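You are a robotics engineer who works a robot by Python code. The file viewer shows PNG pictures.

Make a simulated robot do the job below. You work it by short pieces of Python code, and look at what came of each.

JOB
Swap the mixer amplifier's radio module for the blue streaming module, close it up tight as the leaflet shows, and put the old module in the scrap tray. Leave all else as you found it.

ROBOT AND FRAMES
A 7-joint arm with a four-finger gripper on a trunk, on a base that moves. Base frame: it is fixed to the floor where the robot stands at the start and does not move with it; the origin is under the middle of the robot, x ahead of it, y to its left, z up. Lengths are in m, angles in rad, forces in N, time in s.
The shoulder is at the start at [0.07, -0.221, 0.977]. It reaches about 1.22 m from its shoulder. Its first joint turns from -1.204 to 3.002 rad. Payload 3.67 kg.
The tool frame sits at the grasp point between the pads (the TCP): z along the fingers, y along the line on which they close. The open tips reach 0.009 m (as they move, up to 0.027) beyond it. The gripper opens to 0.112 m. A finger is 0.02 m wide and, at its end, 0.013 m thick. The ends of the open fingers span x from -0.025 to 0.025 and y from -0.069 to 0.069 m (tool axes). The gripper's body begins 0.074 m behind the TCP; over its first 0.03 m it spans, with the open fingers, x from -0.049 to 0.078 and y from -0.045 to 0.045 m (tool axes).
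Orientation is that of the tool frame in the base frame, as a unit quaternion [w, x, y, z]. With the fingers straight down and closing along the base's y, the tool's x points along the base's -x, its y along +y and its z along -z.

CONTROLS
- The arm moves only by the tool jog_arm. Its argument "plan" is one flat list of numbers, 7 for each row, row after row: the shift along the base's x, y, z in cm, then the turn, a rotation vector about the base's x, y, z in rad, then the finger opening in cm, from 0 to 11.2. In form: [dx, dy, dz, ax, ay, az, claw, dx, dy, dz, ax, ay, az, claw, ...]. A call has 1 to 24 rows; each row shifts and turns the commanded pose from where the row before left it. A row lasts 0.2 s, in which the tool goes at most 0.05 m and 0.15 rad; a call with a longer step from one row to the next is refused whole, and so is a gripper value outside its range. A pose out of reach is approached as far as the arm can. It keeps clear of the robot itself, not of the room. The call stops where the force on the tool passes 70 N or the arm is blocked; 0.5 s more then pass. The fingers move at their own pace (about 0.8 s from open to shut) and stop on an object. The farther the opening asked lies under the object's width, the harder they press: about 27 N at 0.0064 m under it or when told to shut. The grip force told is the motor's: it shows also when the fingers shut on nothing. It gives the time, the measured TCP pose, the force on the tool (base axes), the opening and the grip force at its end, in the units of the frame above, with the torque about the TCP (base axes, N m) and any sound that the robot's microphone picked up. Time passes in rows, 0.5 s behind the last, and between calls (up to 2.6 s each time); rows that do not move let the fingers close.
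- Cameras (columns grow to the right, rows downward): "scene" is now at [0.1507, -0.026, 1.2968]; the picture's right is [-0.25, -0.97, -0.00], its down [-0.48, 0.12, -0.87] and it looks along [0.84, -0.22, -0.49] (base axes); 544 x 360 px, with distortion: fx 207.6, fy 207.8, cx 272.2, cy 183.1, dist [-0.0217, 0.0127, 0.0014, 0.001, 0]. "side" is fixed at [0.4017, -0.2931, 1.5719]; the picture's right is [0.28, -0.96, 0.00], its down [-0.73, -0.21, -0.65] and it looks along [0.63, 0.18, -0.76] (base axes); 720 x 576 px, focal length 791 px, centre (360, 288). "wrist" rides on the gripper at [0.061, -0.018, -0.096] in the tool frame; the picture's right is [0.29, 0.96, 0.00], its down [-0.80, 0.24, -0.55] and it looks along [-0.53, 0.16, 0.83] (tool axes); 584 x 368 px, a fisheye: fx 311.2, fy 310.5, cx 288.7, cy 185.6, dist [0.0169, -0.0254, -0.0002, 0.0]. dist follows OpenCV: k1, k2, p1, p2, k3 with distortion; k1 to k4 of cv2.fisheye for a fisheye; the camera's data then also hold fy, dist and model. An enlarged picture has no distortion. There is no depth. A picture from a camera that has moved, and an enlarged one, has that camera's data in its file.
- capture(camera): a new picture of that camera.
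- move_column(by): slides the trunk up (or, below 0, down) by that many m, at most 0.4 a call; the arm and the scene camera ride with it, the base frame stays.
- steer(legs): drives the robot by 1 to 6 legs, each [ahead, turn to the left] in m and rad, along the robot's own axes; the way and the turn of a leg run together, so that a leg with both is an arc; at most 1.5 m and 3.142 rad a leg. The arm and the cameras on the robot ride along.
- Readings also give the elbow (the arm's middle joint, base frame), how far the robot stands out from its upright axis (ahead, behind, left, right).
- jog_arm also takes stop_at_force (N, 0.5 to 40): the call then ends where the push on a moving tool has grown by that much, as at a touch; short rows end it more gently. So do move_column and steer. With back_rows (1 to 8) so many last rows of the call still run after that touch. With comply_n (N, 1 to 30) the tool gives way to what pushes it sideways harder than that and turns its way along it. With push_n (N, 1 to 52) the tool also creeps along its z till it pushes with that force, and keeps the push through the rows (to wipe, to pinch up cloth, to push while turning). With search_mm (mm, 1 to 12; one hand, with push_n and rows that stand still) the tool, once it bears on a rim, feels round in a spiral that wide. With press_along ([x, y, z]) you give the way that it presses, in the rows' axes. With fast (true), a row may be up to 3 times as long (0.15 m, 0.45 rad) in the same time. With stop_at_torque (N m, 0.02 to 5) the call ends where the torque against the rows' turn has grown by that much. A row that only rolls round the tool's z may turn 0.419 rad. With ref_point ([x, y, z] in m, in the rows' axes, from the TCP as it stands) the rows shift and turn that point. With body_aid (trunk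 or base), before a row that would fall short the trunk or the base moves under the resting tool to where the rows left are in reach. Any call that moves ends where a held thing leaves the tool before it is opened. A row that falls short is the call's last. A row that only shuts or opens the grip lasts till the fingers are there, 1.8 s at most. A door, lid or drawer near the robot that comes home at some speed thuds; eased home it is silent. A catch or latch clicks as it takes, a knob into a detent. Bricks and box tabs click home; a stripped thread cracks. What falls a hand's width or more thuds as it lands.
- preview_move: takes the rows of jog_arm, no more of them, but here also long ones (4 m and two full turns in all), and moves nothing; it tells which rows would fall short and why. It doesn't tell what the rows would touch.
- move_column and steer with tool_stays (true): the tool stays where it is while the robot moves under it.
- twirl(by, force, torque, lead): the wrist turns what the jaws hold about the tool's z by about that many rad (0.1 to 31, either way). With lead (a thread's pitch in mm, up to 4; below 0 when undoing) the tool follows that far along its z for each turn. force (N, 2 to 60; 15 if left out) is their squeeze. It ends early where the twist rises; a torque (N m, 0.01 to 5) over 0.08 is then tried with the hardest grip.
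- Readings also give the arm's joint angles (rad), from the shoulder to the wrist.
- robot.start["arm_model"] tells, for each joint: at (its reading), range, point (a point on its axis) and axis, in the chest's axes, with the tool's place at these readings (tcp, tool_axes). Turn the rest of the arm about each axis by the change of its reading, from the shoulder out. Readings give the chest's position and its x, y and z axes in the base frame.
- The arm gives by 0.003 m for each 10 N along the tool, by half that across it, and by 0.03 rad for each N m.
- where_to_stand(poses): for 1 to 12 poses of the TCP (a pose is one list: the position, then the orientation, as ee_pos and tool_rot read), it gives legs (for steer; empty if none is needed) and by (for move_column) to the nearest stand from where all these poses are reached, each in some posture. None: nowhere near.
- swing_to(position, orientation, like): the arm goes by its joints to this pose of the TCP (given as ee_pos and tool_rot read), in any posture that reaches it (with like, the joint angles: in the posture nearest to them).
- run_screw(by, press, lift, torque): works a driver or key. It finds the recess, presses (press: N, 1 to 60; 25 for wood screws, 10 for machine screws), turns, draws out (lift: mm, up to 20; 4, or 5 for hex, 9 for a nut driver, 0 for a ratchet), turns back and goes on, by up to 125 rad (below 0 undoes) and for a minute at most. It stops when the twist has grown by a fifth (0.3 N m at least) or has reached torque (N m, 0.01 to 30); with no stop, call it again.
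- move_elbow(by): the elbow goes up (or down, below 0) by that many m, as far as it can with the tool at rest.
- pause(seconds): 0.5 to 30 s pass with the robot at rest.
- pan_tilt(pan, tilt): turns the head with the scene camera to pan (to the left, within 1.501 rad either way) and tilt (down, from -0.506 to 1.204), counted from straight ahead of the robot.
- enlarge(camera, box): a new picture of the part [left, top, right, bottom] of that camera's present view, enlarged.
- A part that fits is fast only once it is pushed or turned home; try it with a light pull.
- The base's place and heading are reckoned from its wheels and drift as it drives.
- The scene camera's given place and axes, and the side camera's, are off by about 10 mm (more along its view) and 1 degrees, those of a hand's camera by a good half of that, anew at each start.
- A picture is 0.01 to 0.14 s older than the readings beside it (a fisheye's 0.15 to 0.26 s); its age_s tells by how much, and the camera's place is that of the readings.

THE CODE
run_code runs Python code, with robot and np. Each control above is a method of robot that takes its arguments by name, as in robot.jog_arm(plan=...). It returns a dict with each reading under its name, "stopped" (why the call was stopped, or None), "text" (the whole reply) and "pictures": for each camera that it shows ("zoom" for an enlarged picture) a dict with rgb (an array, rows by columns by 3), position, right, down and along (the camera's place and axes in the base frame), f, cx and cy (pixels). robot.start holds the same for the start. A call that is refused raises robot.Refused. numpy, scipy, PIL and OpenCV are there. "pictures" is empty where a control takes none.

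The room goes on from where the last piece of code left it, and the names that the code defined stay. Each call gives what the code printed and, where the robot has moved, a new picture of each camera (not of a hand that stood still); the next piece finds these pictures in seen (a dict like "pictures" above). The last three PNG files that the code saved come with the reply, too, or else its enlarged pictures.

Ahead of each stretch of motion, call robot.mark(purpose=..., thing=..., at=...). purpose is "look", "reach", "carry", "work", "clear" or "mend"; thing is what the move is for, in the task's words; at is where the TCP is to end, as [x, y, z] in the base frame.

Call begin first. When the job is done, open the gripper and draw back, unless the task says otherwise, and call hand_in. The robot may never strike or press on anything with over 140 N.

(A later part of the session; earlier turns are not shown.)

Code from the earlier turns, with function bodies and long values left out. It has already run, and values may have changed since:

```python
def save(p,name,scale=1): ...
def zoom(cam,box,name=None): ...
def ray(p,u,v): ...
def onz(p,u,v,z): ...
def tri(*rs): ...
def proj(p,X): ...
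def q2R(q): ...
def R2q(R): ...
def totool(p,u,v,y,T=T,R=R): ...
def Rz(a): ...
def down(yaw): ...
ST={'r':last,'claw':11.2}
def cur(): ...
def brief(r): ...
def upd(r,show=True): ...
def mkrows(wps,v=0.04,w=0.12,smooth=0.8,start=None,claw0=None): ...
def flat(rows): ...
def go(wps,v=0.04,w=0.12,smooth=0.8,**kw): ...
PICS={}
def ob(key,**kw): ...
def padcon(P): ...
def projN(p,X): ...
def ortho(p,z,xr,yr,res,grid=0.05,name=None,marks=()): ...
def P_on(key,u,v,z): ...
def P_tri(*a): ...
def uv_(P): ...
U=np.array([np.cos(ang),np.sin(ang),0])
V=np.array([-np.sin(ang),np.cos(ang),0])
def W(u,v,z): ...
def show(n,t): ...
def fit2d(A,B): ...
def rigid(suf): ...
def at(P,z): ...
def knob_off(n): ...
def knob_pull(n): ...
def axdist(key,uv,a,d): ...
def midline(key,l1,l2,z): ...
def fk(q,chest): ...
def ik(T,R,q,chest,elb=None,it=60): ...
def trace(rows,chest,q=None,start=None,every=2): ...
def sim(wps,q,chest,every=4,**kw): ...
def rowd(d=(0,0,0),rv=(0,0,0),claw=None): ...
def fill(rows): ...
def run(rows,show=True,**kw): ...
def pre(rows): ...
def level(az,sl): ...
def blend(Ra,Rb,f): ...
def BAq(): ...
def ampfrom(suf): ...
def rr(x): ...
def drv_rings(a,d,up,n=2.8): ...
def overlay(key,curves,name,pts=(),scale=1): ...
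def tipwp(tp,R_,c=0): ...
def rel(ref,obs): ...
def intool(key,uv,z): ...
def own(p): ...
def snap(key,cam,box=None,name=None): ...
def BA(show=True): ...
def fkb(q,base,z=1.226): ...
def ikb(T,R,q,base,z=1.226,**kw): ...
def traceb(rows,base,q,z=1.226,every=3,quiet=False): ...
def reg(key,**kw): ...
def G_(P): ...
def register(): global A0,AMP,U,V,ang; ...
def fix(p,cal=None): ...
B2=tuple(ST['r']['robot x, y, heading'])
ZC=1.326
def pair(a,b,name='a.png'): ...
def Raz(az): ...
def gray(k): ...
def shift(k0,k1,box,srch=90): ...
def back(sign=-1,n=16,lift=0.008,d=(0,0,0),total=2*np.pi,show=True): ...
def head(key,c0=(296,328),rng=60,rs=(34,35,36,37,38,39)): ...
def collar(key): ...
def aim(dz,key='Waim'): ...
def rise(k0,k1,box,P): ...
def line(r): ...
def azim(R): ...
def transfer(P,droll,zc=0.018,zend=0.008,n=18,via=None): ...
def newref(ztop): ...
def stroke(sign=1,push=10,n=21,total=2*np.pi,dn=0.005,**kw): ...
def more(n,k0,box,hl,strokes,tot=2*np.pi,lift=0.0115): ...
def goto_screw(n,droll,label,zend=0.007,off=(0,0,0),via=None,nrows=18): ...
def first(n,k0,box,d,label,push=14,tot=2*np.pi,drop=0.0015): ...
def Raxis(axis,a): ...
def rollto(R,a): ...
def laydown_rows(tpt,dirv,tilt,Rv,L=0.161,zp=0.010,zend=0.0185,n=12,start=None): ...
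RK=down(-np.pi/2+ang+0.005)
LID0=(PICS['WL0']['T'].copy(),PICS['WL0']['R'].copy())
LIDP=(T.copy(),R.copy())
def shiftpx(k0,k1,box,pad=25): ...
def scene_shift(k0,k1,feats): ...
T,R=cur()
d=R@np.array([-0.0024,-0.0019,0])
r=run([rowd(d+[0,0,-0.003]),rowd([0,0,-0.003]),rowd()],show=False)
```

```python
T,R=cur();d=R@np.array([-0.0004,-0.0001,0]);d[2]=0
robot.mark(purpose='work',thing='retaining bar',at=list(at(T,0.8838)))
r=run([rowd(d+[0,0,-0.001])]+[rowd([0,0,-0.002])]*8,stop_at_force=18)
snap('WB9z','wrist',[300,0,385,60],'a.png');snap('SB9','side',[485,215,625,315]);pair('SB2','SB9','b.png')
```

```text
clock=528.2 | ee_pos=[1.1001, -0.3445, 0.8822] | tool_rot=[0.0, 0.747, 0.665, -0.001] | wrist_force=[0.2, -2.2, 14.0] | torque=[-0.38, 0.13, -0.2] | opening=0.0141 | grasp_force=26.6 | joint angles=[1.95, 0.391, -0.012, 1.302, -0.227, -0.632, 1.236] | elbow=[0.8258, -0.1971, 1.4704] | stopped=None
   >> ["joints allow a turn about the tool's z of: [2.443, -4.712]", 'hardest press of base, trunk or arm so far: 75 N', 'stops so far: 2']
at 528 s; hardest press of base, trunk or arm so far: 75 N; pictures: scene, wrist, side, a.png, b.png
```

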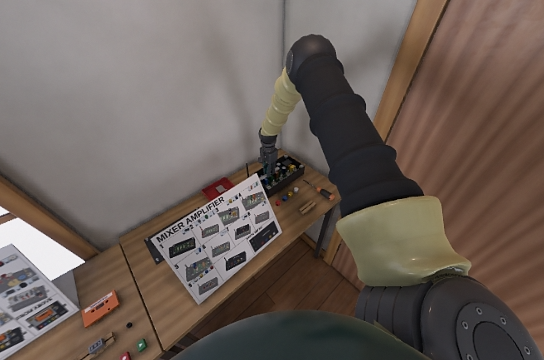

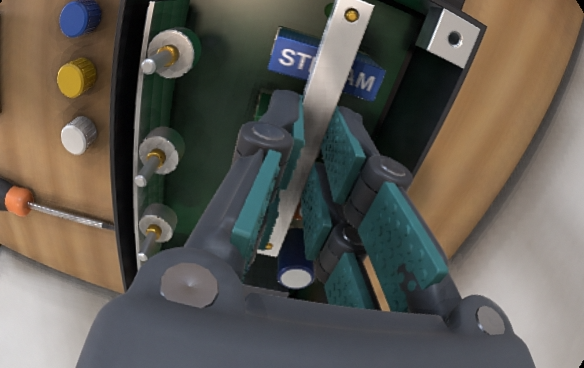

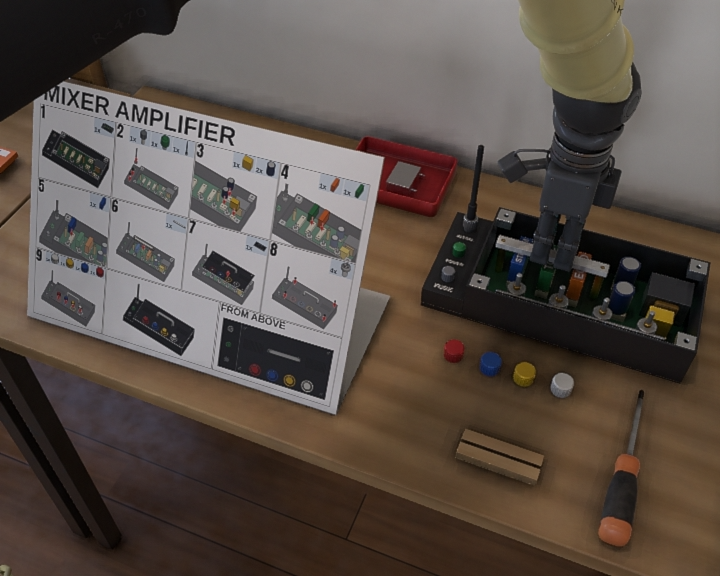

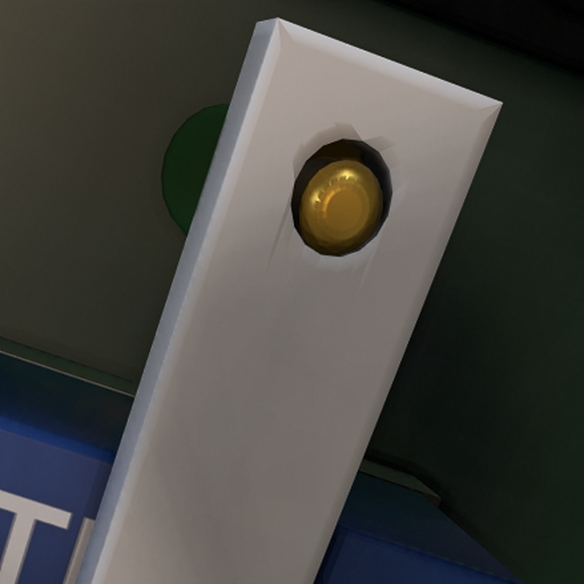

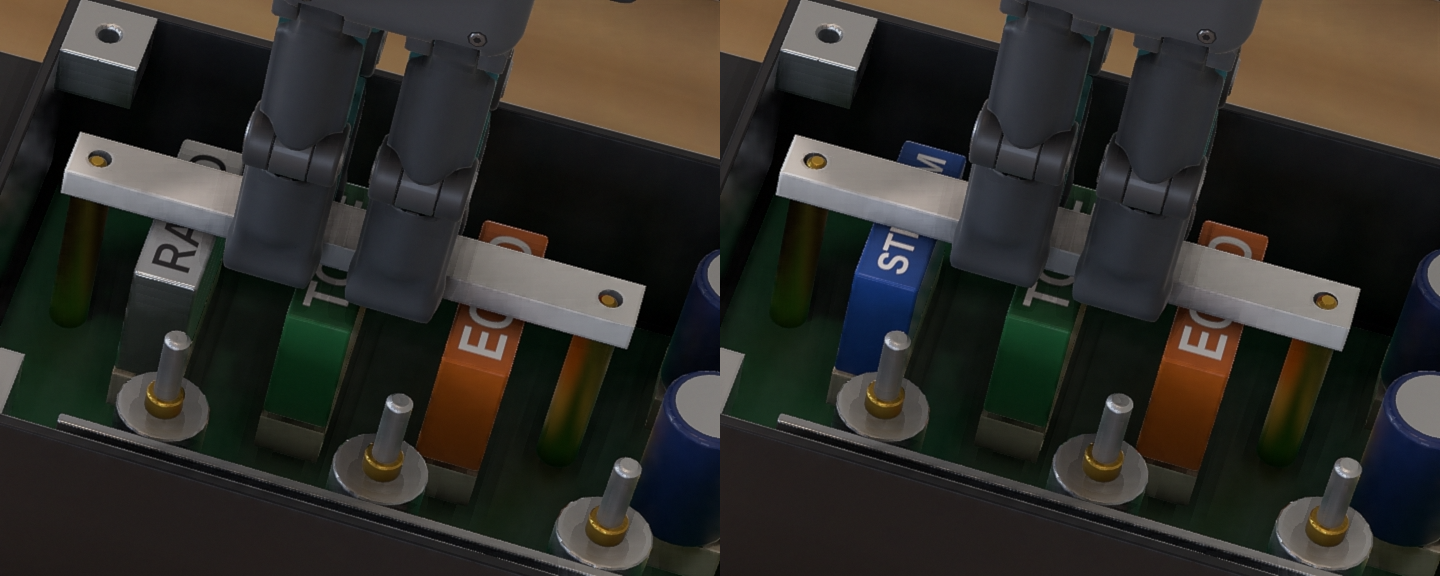

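```python
T,R=cur()
robot.mark(purpose='clear',thing='retaining bar',at=list(T+[0,0,0.03]))
r=run([rowd([0,0,0.005]),rowd([0,0,0.001],claw=3.2),rowd([0,0,0.008])],show=False);print(line(r))
T,R=cur();tgt=at(LIDP[0],0.868)
rows=mkrows([(W(0.088,-0.018,1.0),RK,3.2),(W(0.095,0.04,1.06),RK,3.2),(W(0.11,0.28,1.06),RK,3.2),(W(0.122,0.45,1.0),RK,3.2),(at(tgt,0.93),RK,3.2),(tgt,RK,3.2)],v=0.045)
P=T+np.cumsum(np.array([r_[:3] for r_ in rows]),0)/100
assert all(p[2]>1.035 for p in P if 0.06<uv_(p)[1]<0.14)
robot.mark(purpose='reach',thing='lid',at=list(LIDP[0]))
r=run(rows)
snap('WL1','wrist',None);pair('WLd','WL1');snap('SB10','side',[485,215,625,315]);pair('S47','SB10','b.png');snap('WL1a','wrist',[110,0,400,300],'c.png')
```

```text
t=529.3 z=0.8907 F=[-0.8, 0.4, -0.4] M=[0.02, -0.03, -0.04] op=0.0324 j7=1.234 elbv=0.09 []
clock=534.0 | ee_pos=[1.202, 0.1645, 0.8676] | tool_rot=[0.0, 0.747, 0.665, -0.001] | wrist_force=[-0.8, -0.2, 1.1] | torque=[0.01, -0.02, -0.02] | opening=0.0324 | grasp_force=0.1 | joint angles=[1.967, -0.295, 0.143, 1.415, -0.049, -0.534, 1.791] | elbow=[0.9284, 0.1409, 1.4833] | stopped=None
   >> ["joints allow a turn about the tool's z of: [1.396, -5.411]", 'hardest press of base, trunk or arm so far: 75 N', 'stops so far: 2']
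at 534 s; hardest press of base, trunk or arm so far: 75 N; pictures: scene, wrist, side, a.png, b.png, c.png
```

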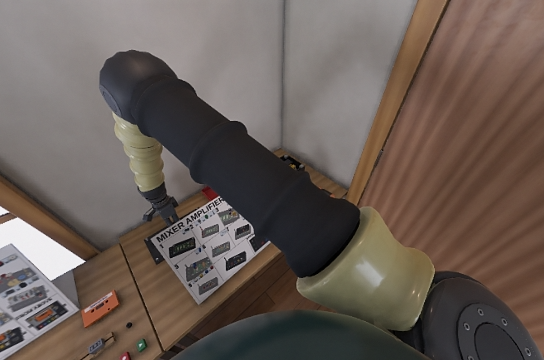

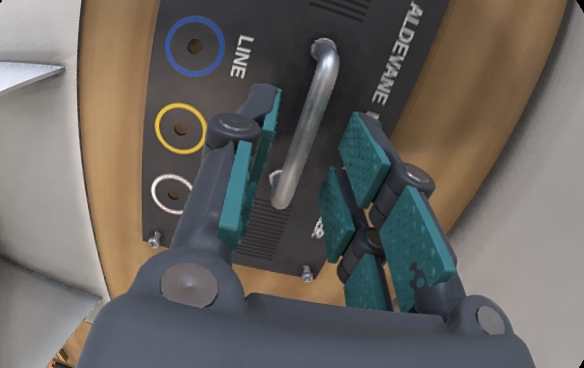

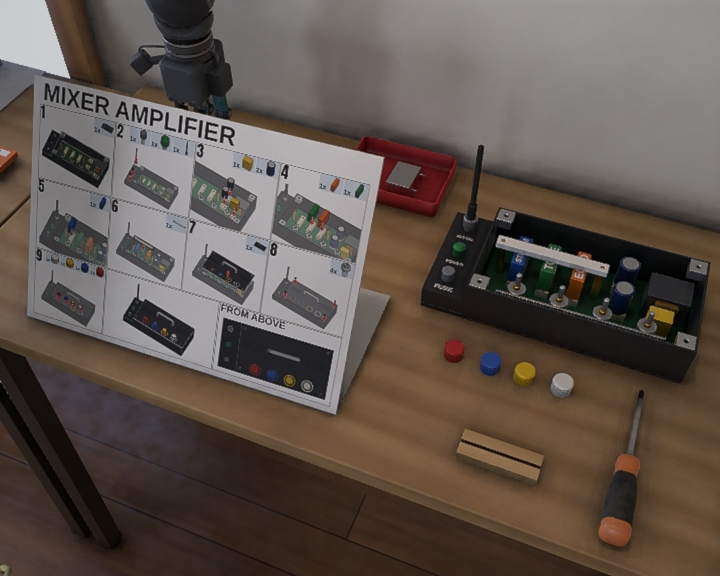

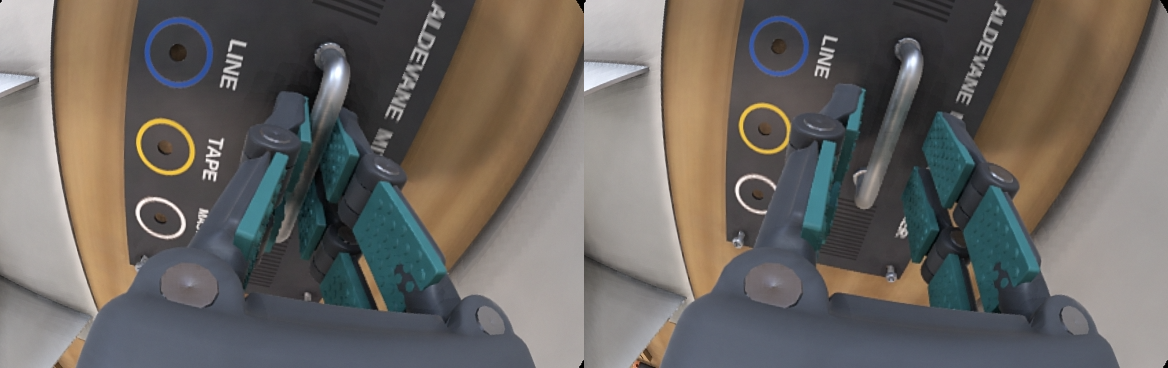

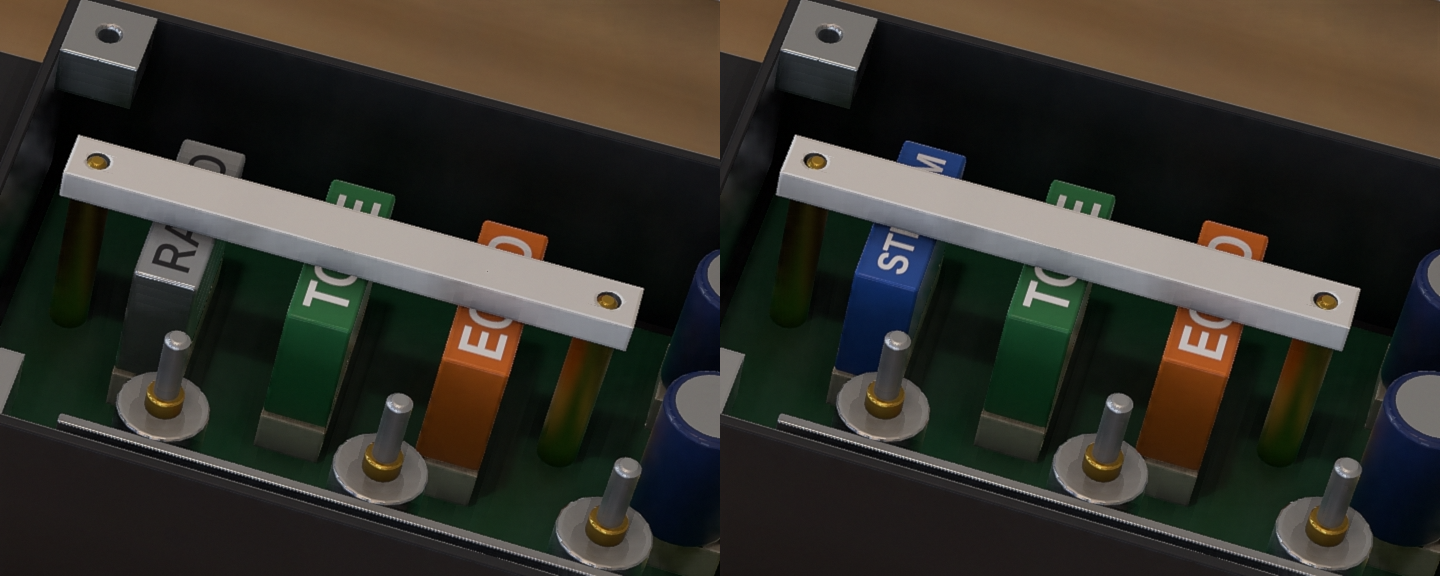

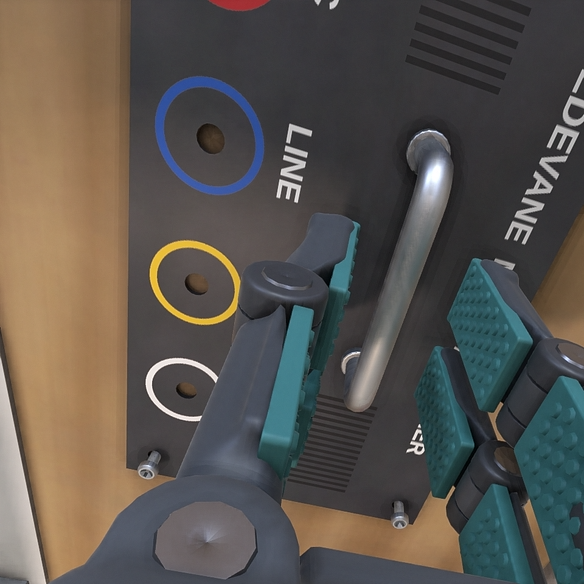

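```python
T,R=cur();z0=0.0394;z1=z0+0.0272
ds=[intool('WL1',b,z1)-intool('WLd',a,z0) for a,b in (((177.5,52),(194.5,46)),((165,147),(180.5,129)),((161,217.5),(173.5,194.5)))];print(np.array(ds)*1000)
d=R@np.array([*np.mean(ds,0)[:2],0]);d[2]=0
r=run([rowd(d+[0,0,-0.012]),rowd([0,0,-0.011],claw=2.4),rowd([0,0,-0.0038]),rowd(claw=0),rowd(),rowd()])
snap('WL2','wrist',None);pair('WL0','WL2');snap('WL2a','wrist',[110,0,260,270]);pair('WL0a','WL2a','b.png')
```

```text
[[-1.2987  0.7754 27.2   ]
 [-1.3479  0.5544 27.2   ]
 [-1.437   0.2868 27.2   ]]
clock=535.9 | ee_pos=[1.2054, 0.1637, 0.8417] | tool_rot=[0.0, 0.747, 0.665, -0.002] | wrist_force=[-0.2, -1.2, 1.0] | torque=[0.09, -0.08, 0.0] | opening=0.0091 | grasp_force=26.8 | joint angles=[1.918, -0.3, 0.127, 1.381, -0.047, -0.524, 1.787] | elbow=[0.9344, 0.1381, 1.4608] | stopped=None
   >> ['mean force: [-0.41, 0.0, 0.18]', "joints allow a turn about the tool's z of: [1.396, -5.411]", 'hardest press of base, trunk or arm so far: 75 N', 'stops so far: 2']
at 536 s; hardest press of base, trunk or arm so far: 75 N; pictures: scene, wrist, side, a.png, b.png
```

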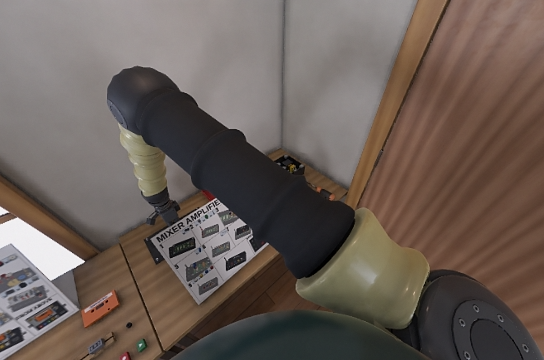

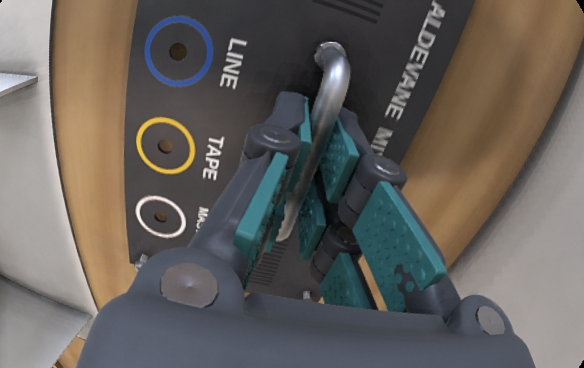

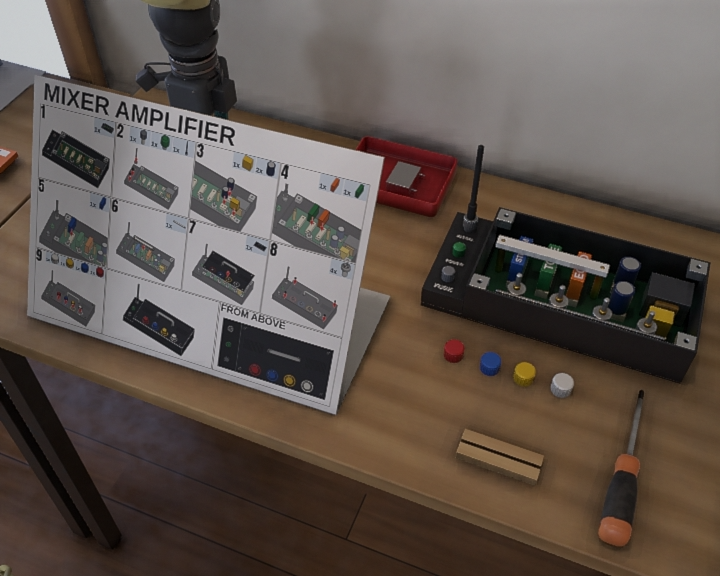

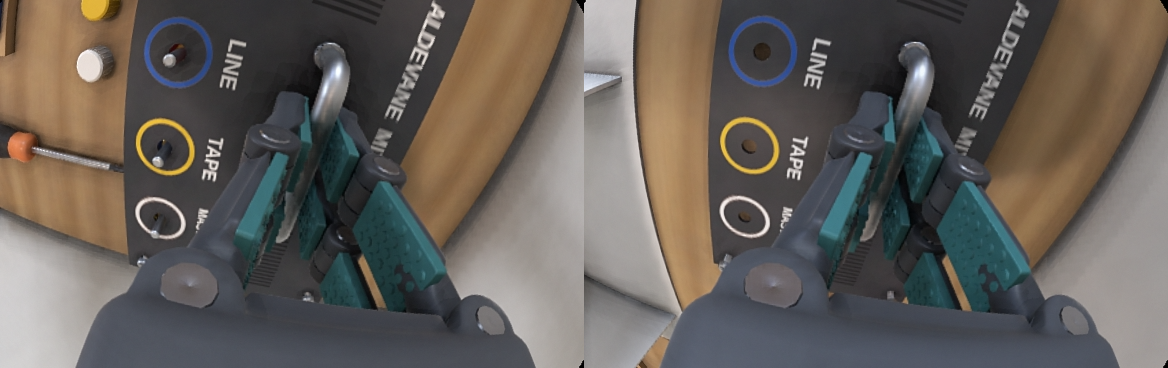

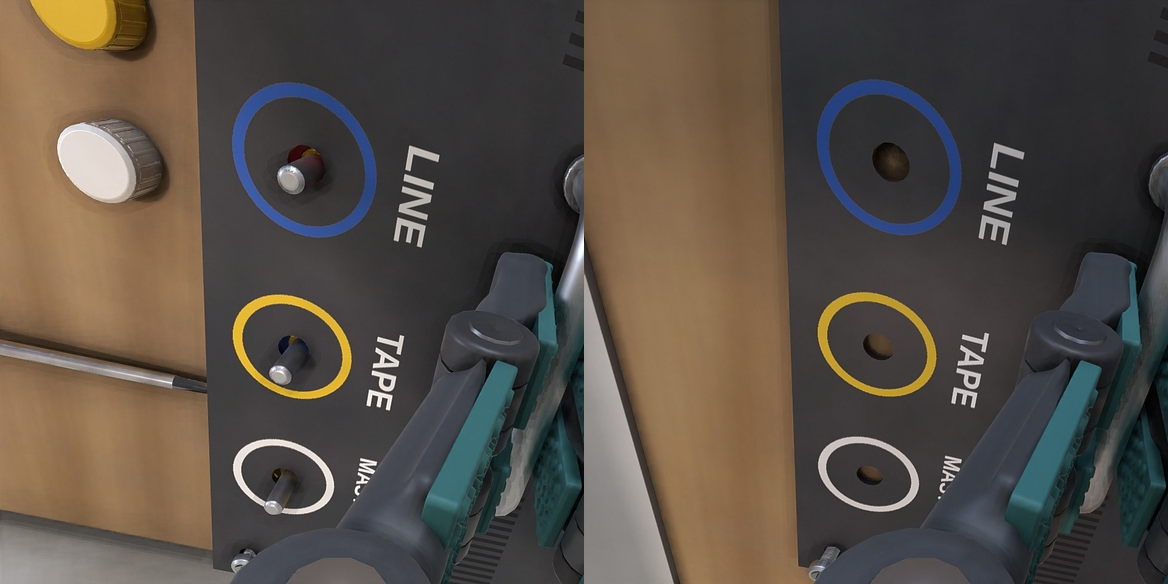

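```python
T,R=cur();print(LID0)
L0=np.array(LID0[0]);print(uv_(L0));tgt=L0+[0,0,0.032]
robot.mark(purpose='carry',thing='lid',at=list(L0))
rows=[rowd([0,0,0.003]),rowd([0,0,0.007]),rowd([0,0,0.015])]
S=T+[0,0,0.025]
rows+=mkrows([(at(S,0.98),RK,0),(W(0.122,0.38,1.075),RK,0),(W(0.09,-0.01,1.075),RK,0),(at(tgt,1.05),RK,0),(at(tgt,0.99),RK,0),(tgt,RK,0)],v=0.036,start=(S,R))
P=T+np.cumsum(np.array([r_[:3] for r_ in rows]),0)/100
print(np.round([uv_(p) for p in P],3));print(len(rows))
q=np.array(ST['r']['joint angles']);print(traceb(fill(rows),B2,q,ZC,quiet=True))
```

```text
(array([ 1.0937, -0.3945,  0.9046]), array([[ 0.1148,  0.9934, -0.0037],
       [ 0.9934, -0.1148,  0.004 ],
       [ 0.0035, -0.0041, -1.    ]]))
[ 0.084  -0.0687  0.9046]
[[ 0.128  0.499  0.845]
 [ 0.128  0.499  0.852]
 [ 0.128  0.499  0.867]
 [ 0.128  0.499  0.884]
 [ 0.128  0.499  0.919]
 [ 0.128  0.497  0.953]
 [ 0.127  0.486  0.982]
 [ 0.126  0.465  1.007]
 [ 0.125  0.438  1.029]
 [ 0.123  0.411  1.05 ]
 [ 0.122  0.382  1.066]
 [ 0.119  0.35   1.074]
 [ 0.117  0.316  1.075]
 [ 0.114  0.281  1.075]
 [ 0.111  0.246  1.075]
 [ 0.108  0.212  1.075]
 [ 0.105  0.177  1.075]
 [ 0.102  0.142  1.075]
 [ 0.1    0.108  1.075]
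 [ 0.097  0.073  1.075]
 [ 0.094  0.038  1.075]
 [ 0.091  0.004  1.073]
 [ 0.088 -0.028  1.065]
 [ 0.086 -0.054  1.048]
 [ 0.084 -0.066  1.022]
 [ 0.084 -0.069  0.989]
 [ 0.084 -0.069  0.954]
 [ 0.084 -0.069  0.937]]
28
(array([ 2.0131,  0.4511, -0.0267,  1.2626, -0.2494, -0.7233,  1.1866]), np.float64(0.06742144863675925))
at 536 s; hardest press of base, trunk or arm so far: 75 N; pictures: none, as the robot has not moved
```

```python
r=run(rows[:3],show=False);print(line(r))
rows2=mkrows([(at(S,0.98),RK,0),(W(0.122,0.38,1.075),RK,0),(W(0.09,-0.01,1.075),RK,0),(at(tgt,1.05),RK,0),(at(tgt,0.99),RK,0),(tgt,RK,0)],v=0.0375);print(len(rows2))
r=run(rows2)
snap('WL3','wrist',None);snap('WL3a','wrist',[110,0,260,270]);pair('WL0a','WL3a','a.png');snap('SL3','side',[470,190,720,390],'b.png');snap('CL3','scene',[245,135,310,190],'c.png')
print([ (k,PICS[k]['T'][2]) for k in PICS if k.startswith('WL')])
```

```text
t=537.0 z=0.8665 F=[0.3, -0.1, -3.8] M=[0.0, -0.05, 0.04] op=0.0091 j7=1.782 elbv=0.44 []
24
clock=543.0 | ee_pos=[1.0932, -0.3929, 0.9367] | tool_rot=[0.0, 0.747, 0.665, -0.001] | wrist_force=[-0.5, 0.6, -3.7] | torque=[-0.03, -0.07, -0.03] | opening=0.0091 | grasp_force=26.5 | joint angles=[2.023, 0.447, -0.03, 1.274, -0.253, -0.719, 1.194] | elbow=[0.7955, -0.2198, 1.4944] | stopped=None
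   >> ["joints allow a turn about the tool's z of: [2.443, -4.538]", 'hardest press of base, trunk or arm so far: 75 N', 'stops so far: 2']
[('WL0', np.float64(0.9046126730482598)), ('WL0a', np.float64(0.9046126730482598)), ('WLd', np.float64(0.8408748060799281)), ('WLd1', np.float64(0.8408748060799281)), ('WL1', np.float64(0.86864368457772)), ('WL1a', np.float64(0.86864368457772)), ('WL2', np.float64(0.8422739707796421)), ('WL2a', np.float64(0.8422739707796421)), ('WL3', np.float64(0.9357526501517035)), ('WL3a', np.float64(0.9357526501517035))]
at 543 s; hardest press of base, trunk or arm so far: 75 N; pictures: scene, wrist, side, a.png, b.png, c.png
```

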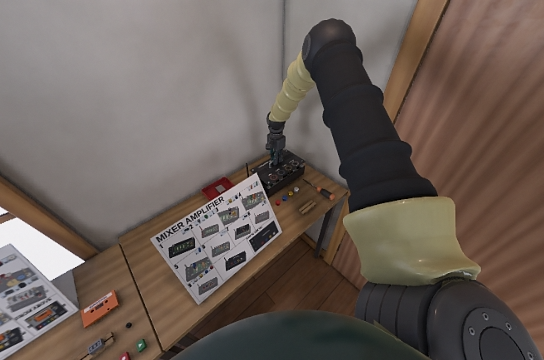

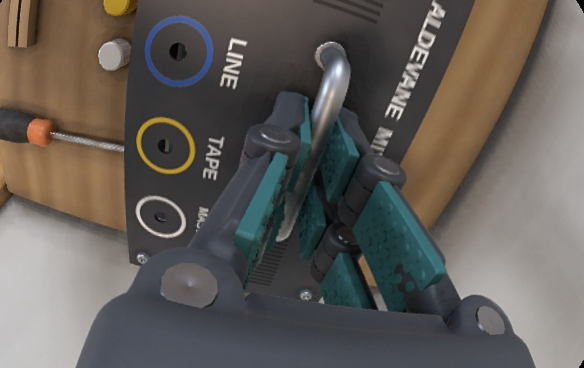

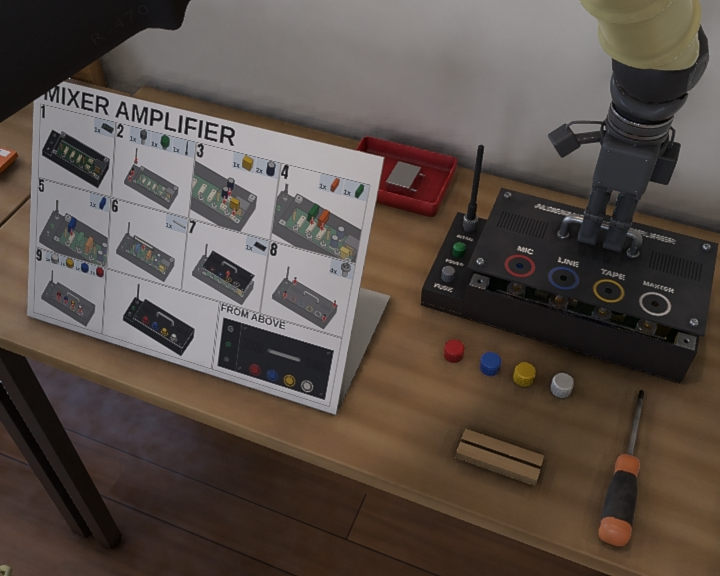

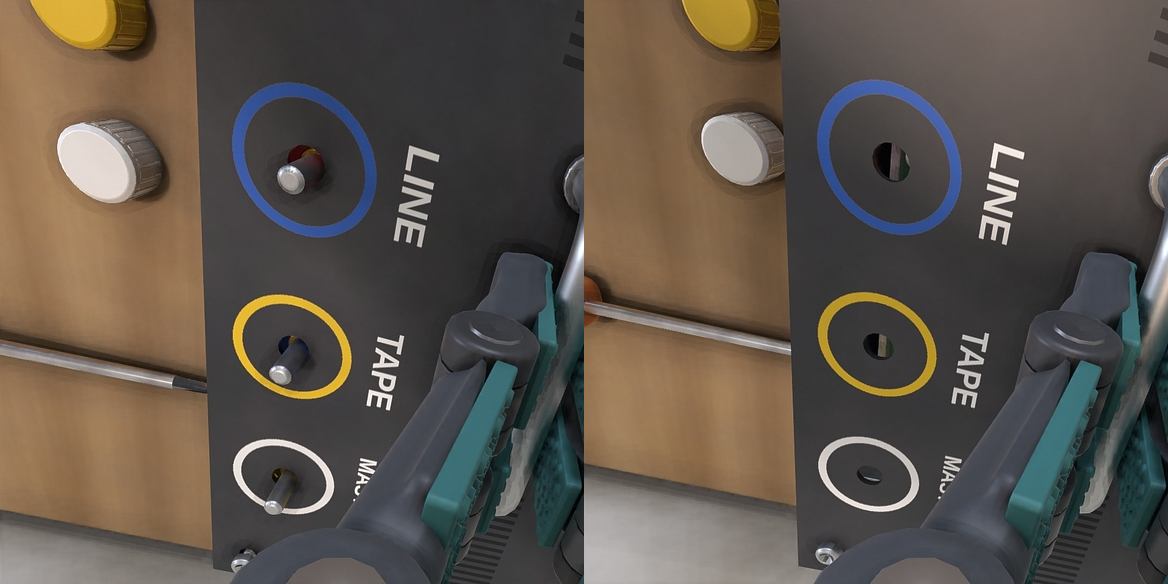

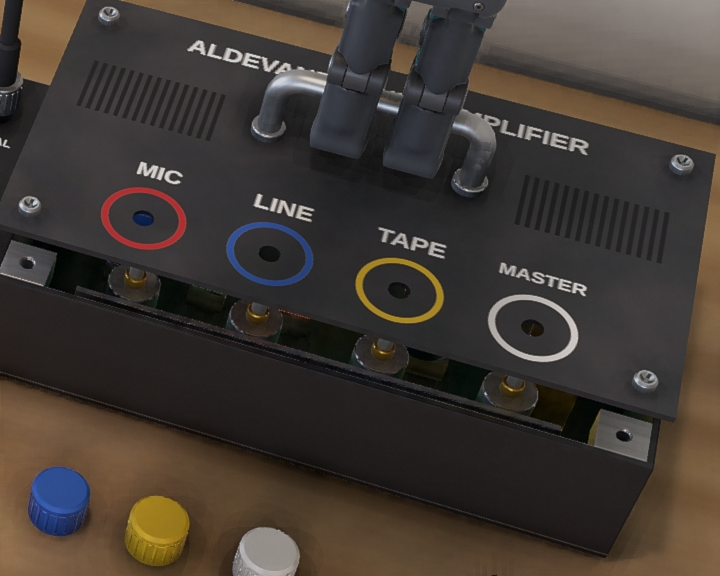

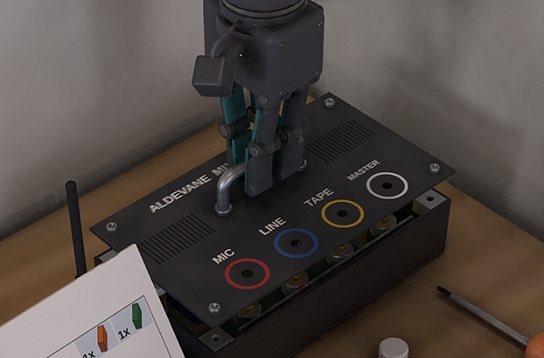

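```python
pair('SL0','SL3','a.png') if PICS['SL0']['rgb'].shape==PICS['SL3']['rgb'].shape else None
for k in ('SL0','SL0a','SL0b','SL3'): print(k,PICS[k]['f'],PICS[k]['along'])
snap('SL3l','side',[460,245,510,295]);snap('SL3r','side',[665,305,715,355]);pair('SL3l','SL3r','b.png')
snap('CL3l','scene',[263,168,278,183]);snap('CL3r','scene',[289,154,304,169]);pair('CL3l','CL3r','c.png')
```

```text
SL0 2278.9 [ 0.6257  0.1846 -0.7579]
SL0a 5697.2 [ 0.6257  0.1846 -0.7579]
SL0b 5697.2 [ 0.6257  0.1846 -0.7579]
SL3 2278.9 [ 0.6257  0.1846 -0.7579]
at 543 s; hardest press of base, trunk or arm so far: 75 N; pictures: a.png, b.png, c.png
```

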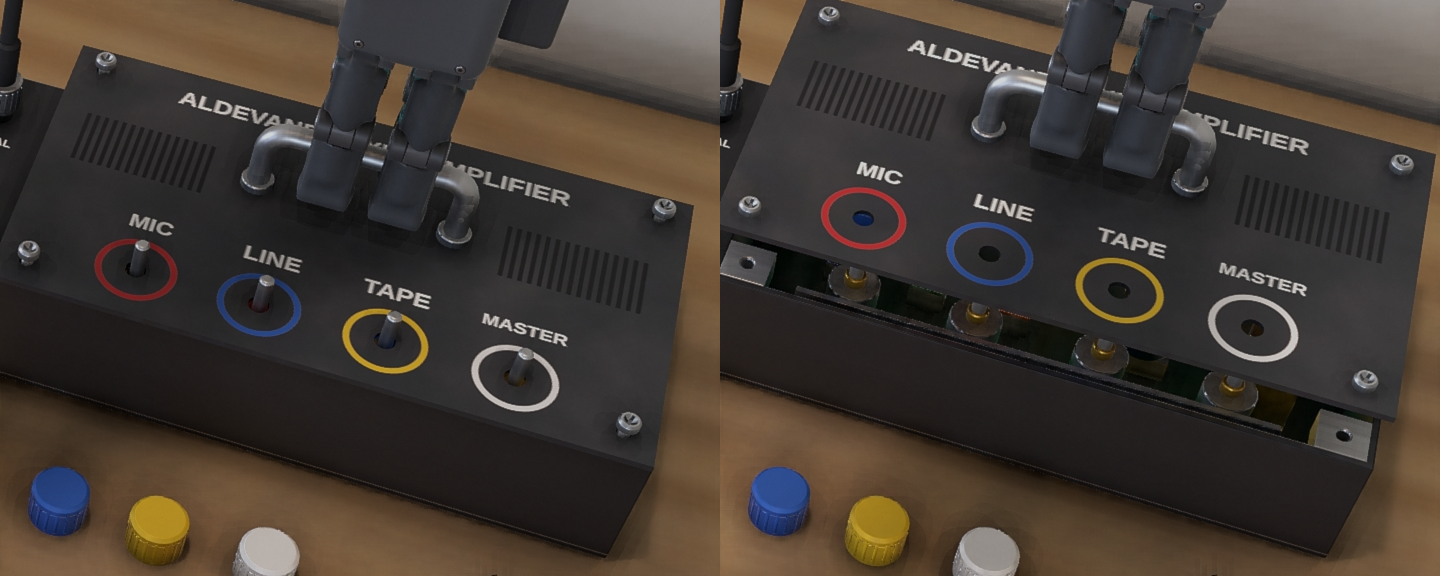

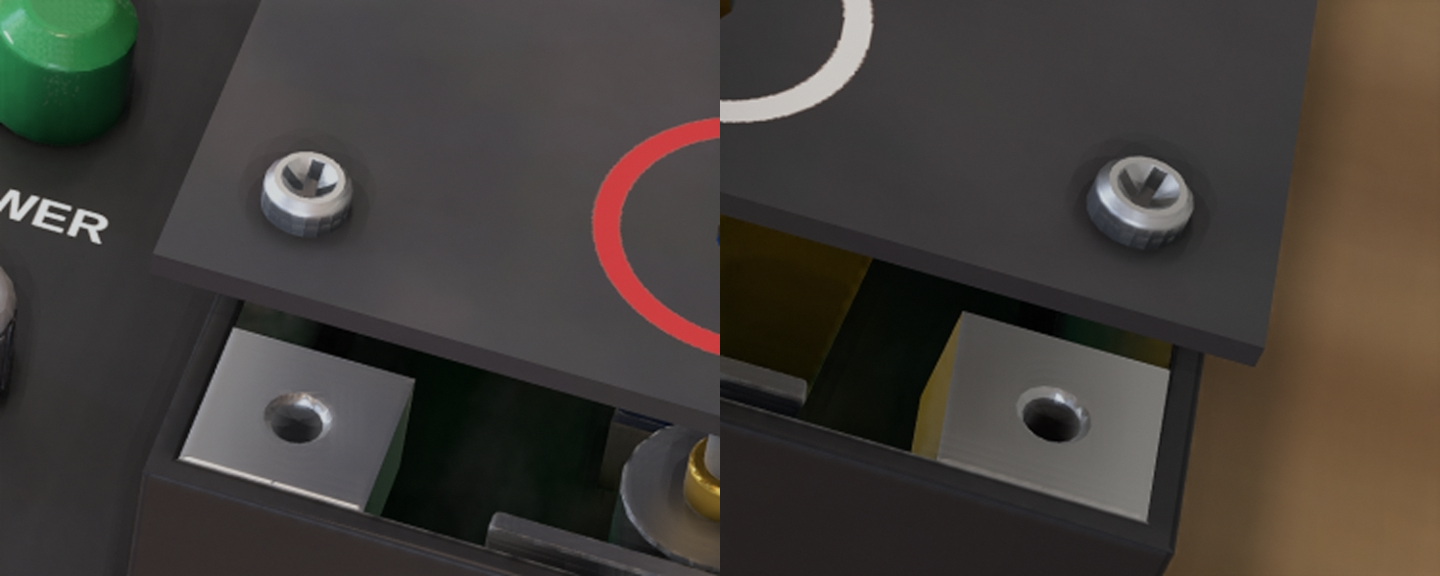

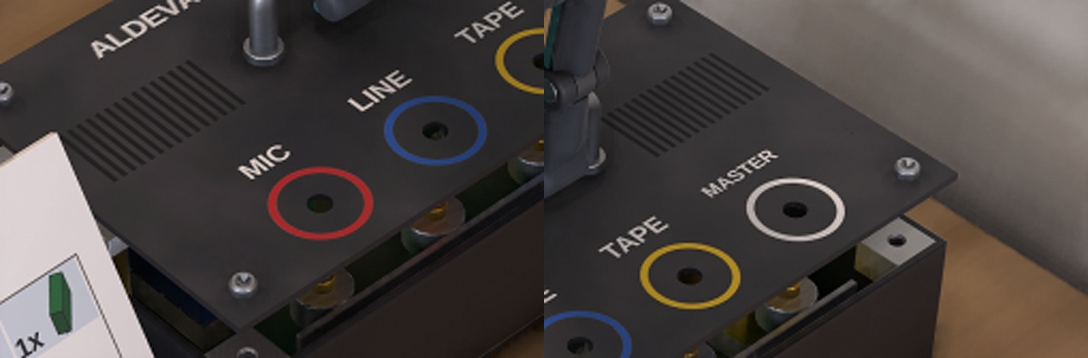

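```python
for dz in (0.031,0.032,0.033):
    o=[]
    for box in ((92,232,182,305),(215,268,305,340),(470,340,562,415),(175,88,260,125),(495,225,650,315)):
        c=np.array([(box[0]+box[2])/2,(box[1]+box[3])/2]);s,sc=shiftpx('SL0','SL3',box,pad=70)
        o.append((uv_(P_on('SL3',*(c+s),0.8657+dz))-uv_(P_on('SL0',*c,0.8657)))[:2]*1000)
    print(dz,np.round(o,1).tolist())
ref=P_on('SL3r',450,548,0.8637)
t=rel(ref,[('SL3r',(450,548),(537,365)),('CL3r',(401,239),(414,182))]);print((uv_(t[0])-uv_(ref))*1000,t[1])
# wrist: white knob top
for z in (0.086,):
    a=intool('WL0a',(96,162),z);b=intool('WL3a',(151.5,149),z+0.0315)
    print(PICS['WL0a']['R']@a-PICS['WL3a']['R']@b, (b-a)*1000)
```

```text
0.031 [[0.3, 1.5], [0.2, 1.2], [-0.2, 1.3], [0.6, 1.2], [0.0, 1.2]]
0.032 [[-0.7, 1.4], [-0.7, 1.2], [-1.2, 1.5], [-0.5, 1.1], [-1.0, 1.4]]
0.033 [[-1.6, 1.3], [-1.7, 1.2], [-2.1, 1.6], [-1.7, 1.1], [-2.1, 1.5]]
[-2.917   1.5252 30.3806] [0.001126326578457727, 0.0011263265784579157]
[-0.0004  0.0003  0.0322] [-0.138  -0.0173 31.5   ]
at 543 s; hardest press of base, trunk or arm so far: 75 N; pictures: none, as the robot has not moved
```

```python
r=run([rowd(-0.0011*V+0.0004*U+[0,0,-0.005]),rowd([0,0,-0.005])]+[rowd([0,0,-0.003])]*4,stop_at_force=3)
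snap('WL4a','wrist',[110,0,260,270]);pair('WL0a','WL4a','a.png');snap('SL4','side',[470,190,720,390]);pair('SL0','SL4','b.png')
```

```text
clock=544.6 | ee_pos=[1.0942, -0.3947, 0.9147] | tool_rot=[0.001, 0.747, 0.665, -0.001] | wrist_force=[0.0, -0.8, -3.2] | torque=[-0.06, -0.04, 0.05] | opening=0.0091 | grasp_force=26.8 | joint angles=[1.981, 0.447, -0.019, 1.25, -0.246, -0.707, 1.187] | elbow=[0.803, -0.2222, 1.4792] | stopped=None
   >> ["joints allow a turn about the tool's z of: [2.443, -4.538]", 'hardest press of base, trunk or arm so far: 75 N', 'stops so far: 2']
at 545 s; hardest press of base, trunk or arm so far: 75 N; pictures: scene, wrist, side, a.png, b.png
```

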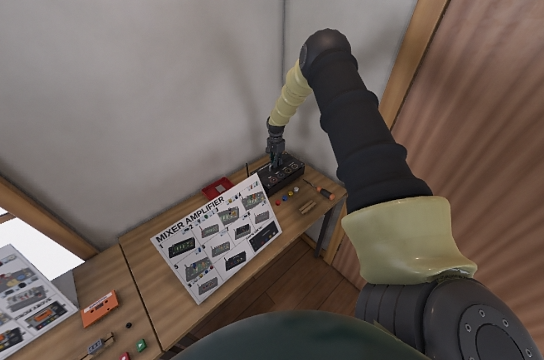

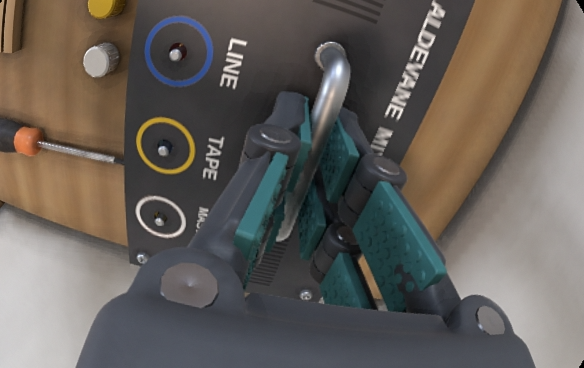

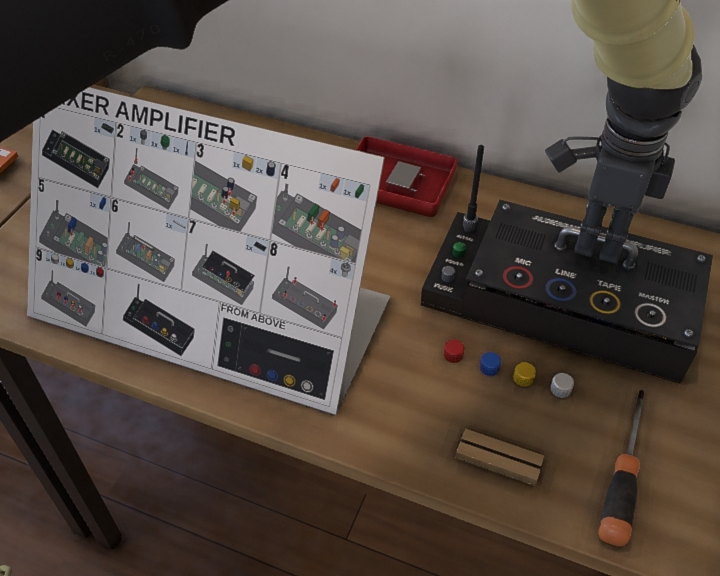

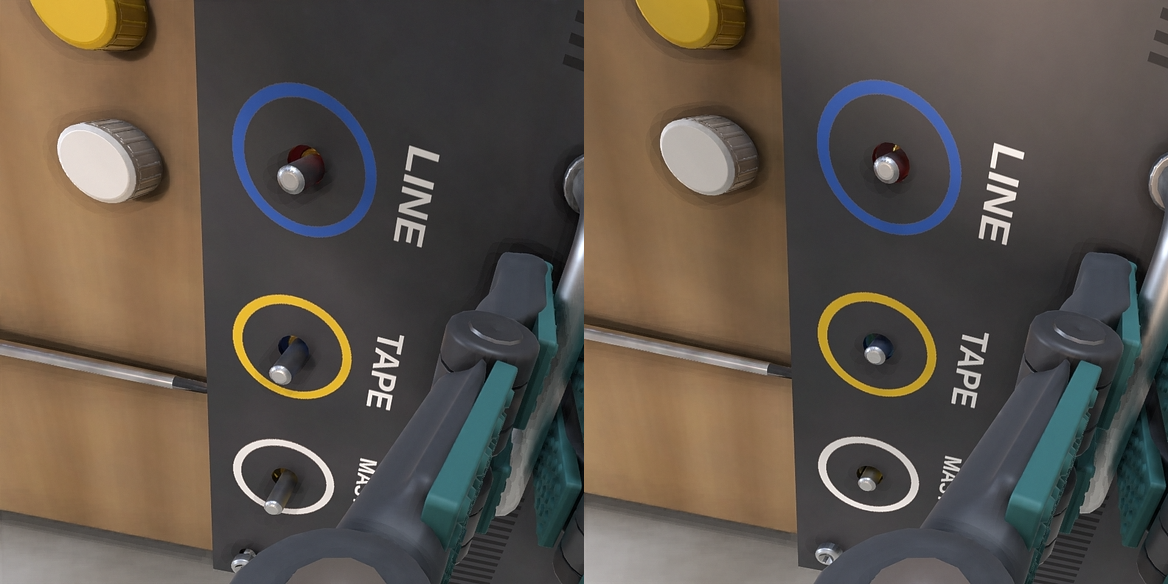

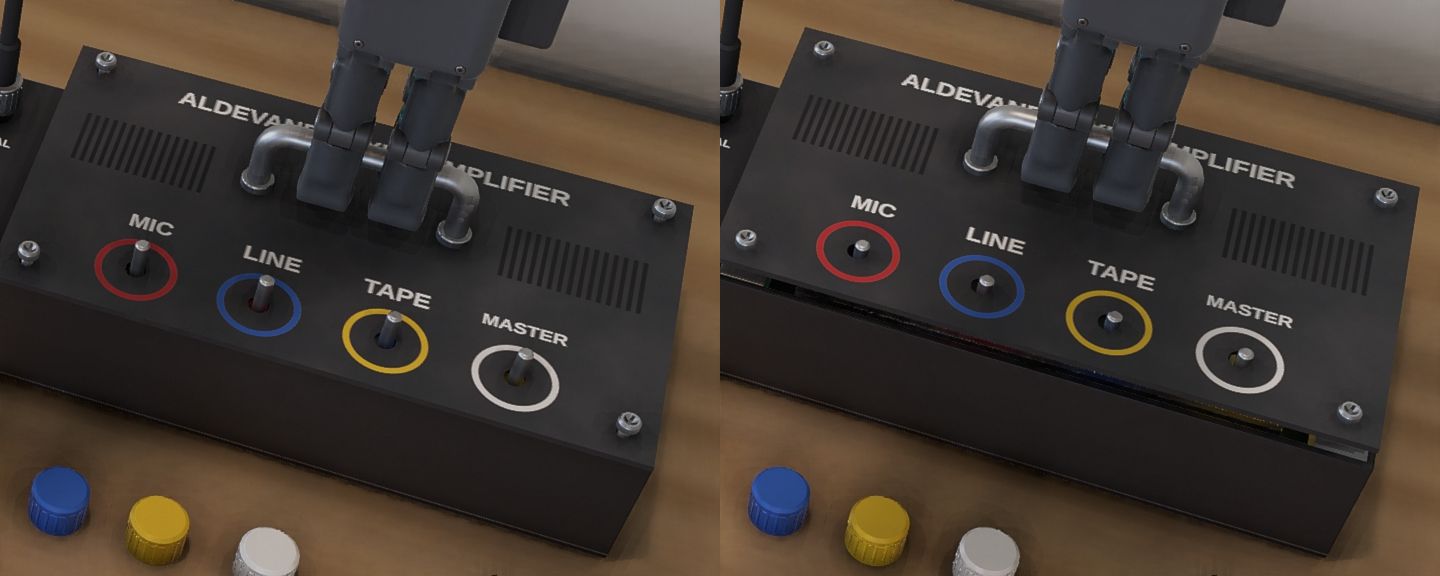

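```python
for (s0,h0,s1,h1_) in (((290,179),(304.5,160),(301.5,171),(305.5,157.5)),((280,375),(292,346.5),(291,355),(292.5,344.5)),((273,508),(283,476.5),(283.5,483),(284.5,474.5))):
    a=intool('WL0a',s0,0.0255)-intool('WL0a',h0,0.039);b=intool('WL4a',s1,0.0355)-intool('WL4a',h1_,0.0395);print(a*1000,b*1000,(b-a)*1000)
for dz in (0.0095,0.010,0.0105):
    o=[]
    for box in ((125,208,180,240),(240,243,305,275),(478,310,572,348),(175,88,260,125),(495,225,650,315)):
        c=np.array([(box[0]+box[2])/2,(box[1]+box[3])/2]);s,sc=shiftpx('SL0','SL4',box,pad=30)
        o.append((uv_(P_on('SL4',*(c+s),0.8657+dz))-uv_(P_on('SL0',*c,0.8657)))[:2]*1000)
    print(dz,np.round(o,1).tolist())
```

```text
[ -1.6571   1.3322 -13.5   ] [-2.3382  0.522  -4.    ] [-0.6811 -0.8102  9.5   ]
[ -1.7181   1.4945 -13.5   ] [-1.1852  1.0139 -4.    ] [ 0.5329 -0.4806  9.5   ]
[ -1.7177   1.6849 -13.5   ] [-0.1277  1.0913 -4.    ] [ 1.5901 -0.5936  9.5   ]
0.0095 [[1.6, 0.9], [1.6, 0.9], [1.5, 0.9], [1.7, 0.8], [1.5, 0.9]]
0.01 [[1.1, 0.9], [1.1, 0.9], [1.0, 0.9], [1.2, 0.7], [1.0, 0.9]]
0.0105 [[0.6, 0.8], [0.6, 0.9], [0.5, 1.0], [0.6, 0.7], [0.4, 1.0]]
at 545 s; hardest press of base, trunk or arm so far: 75 N; pictures: none, as the robot has not moved
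```

```python
r=run([rowd(-0.0009*V-0.0007*U+[0,0,-0.001]),rowd([0,0,-0.001])]+[rowd([0,0,-0.002])]*6,stop_at_force=5)
snap('WL5a','wrist',[110,0,260,270]);pair('WL0a','WL5a','a.png');snap('SL5','side',[470,190,720,390]);pair('SL0','SL5','b.png')
o=[]
for box in ((125,208,180,240),(240,243,305,275),(478,310,572,348),(175,88,260,125),(495,225,650,315),(15,238,45,268),(92,48,120,78),(650,195,680,225),(614,410,645,440)):
    c=np.array([(box[0]+box[2])/2,(box[1]+box[3])/2]);s,sc=shiftpx('SL0','SL5',box,pad=14)
    o.append((uv_(P_on('SL5',*(c+s),0.8657))-uv_(P_on('SL0',*c,0.8657)))[:2]*1000)
print(np.round(o,1).tolist())
```

```text
clock=546.8 | ee_pos=[1.0931, -0.3939, 0.9041] | tool_rot=[0.001, 0.747, 0.665, -0.001] | wrist_force=[2.9, -0.3, -3.4] | torque=[-0.25, -0.08, -0.13] | opening=0.0091 | grasp_force=26.9 | joint angles=[1.967, 0.449, -0.017, 1.243, -0.241, -0.7, 1.182] | elbow=[0.8043, -0.2216, 1.4712] | stopped=stopped in row 8: the force on the tool changed by as much as was asked; the commanded pose now lies on the row's line, as far along as the tool got
   >> ["joints allow a turn about the tool's z of: [2.443, -4.538]", 'hardest press of base, trunk or arm so far: 75 N', 'stops so far: 2', "stopped in row 8: the force on the tool changed by as much as was asked; the commanded pose now lies on the row's line, as far along as the tool got"]
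[[0.3, 0.1], [0.3, 0.1], [0.2, 0.1], [0.4, 0.1], [0.3, 0.0], [0.3, -0.2], [0.3, -0.3], [0.4, -0.1], [0.3, -0.2]]
at 547 s; hardest press of base, trunk or arm so far: 75 N; pictures: scene, wrist, side, a.png, b.png
```

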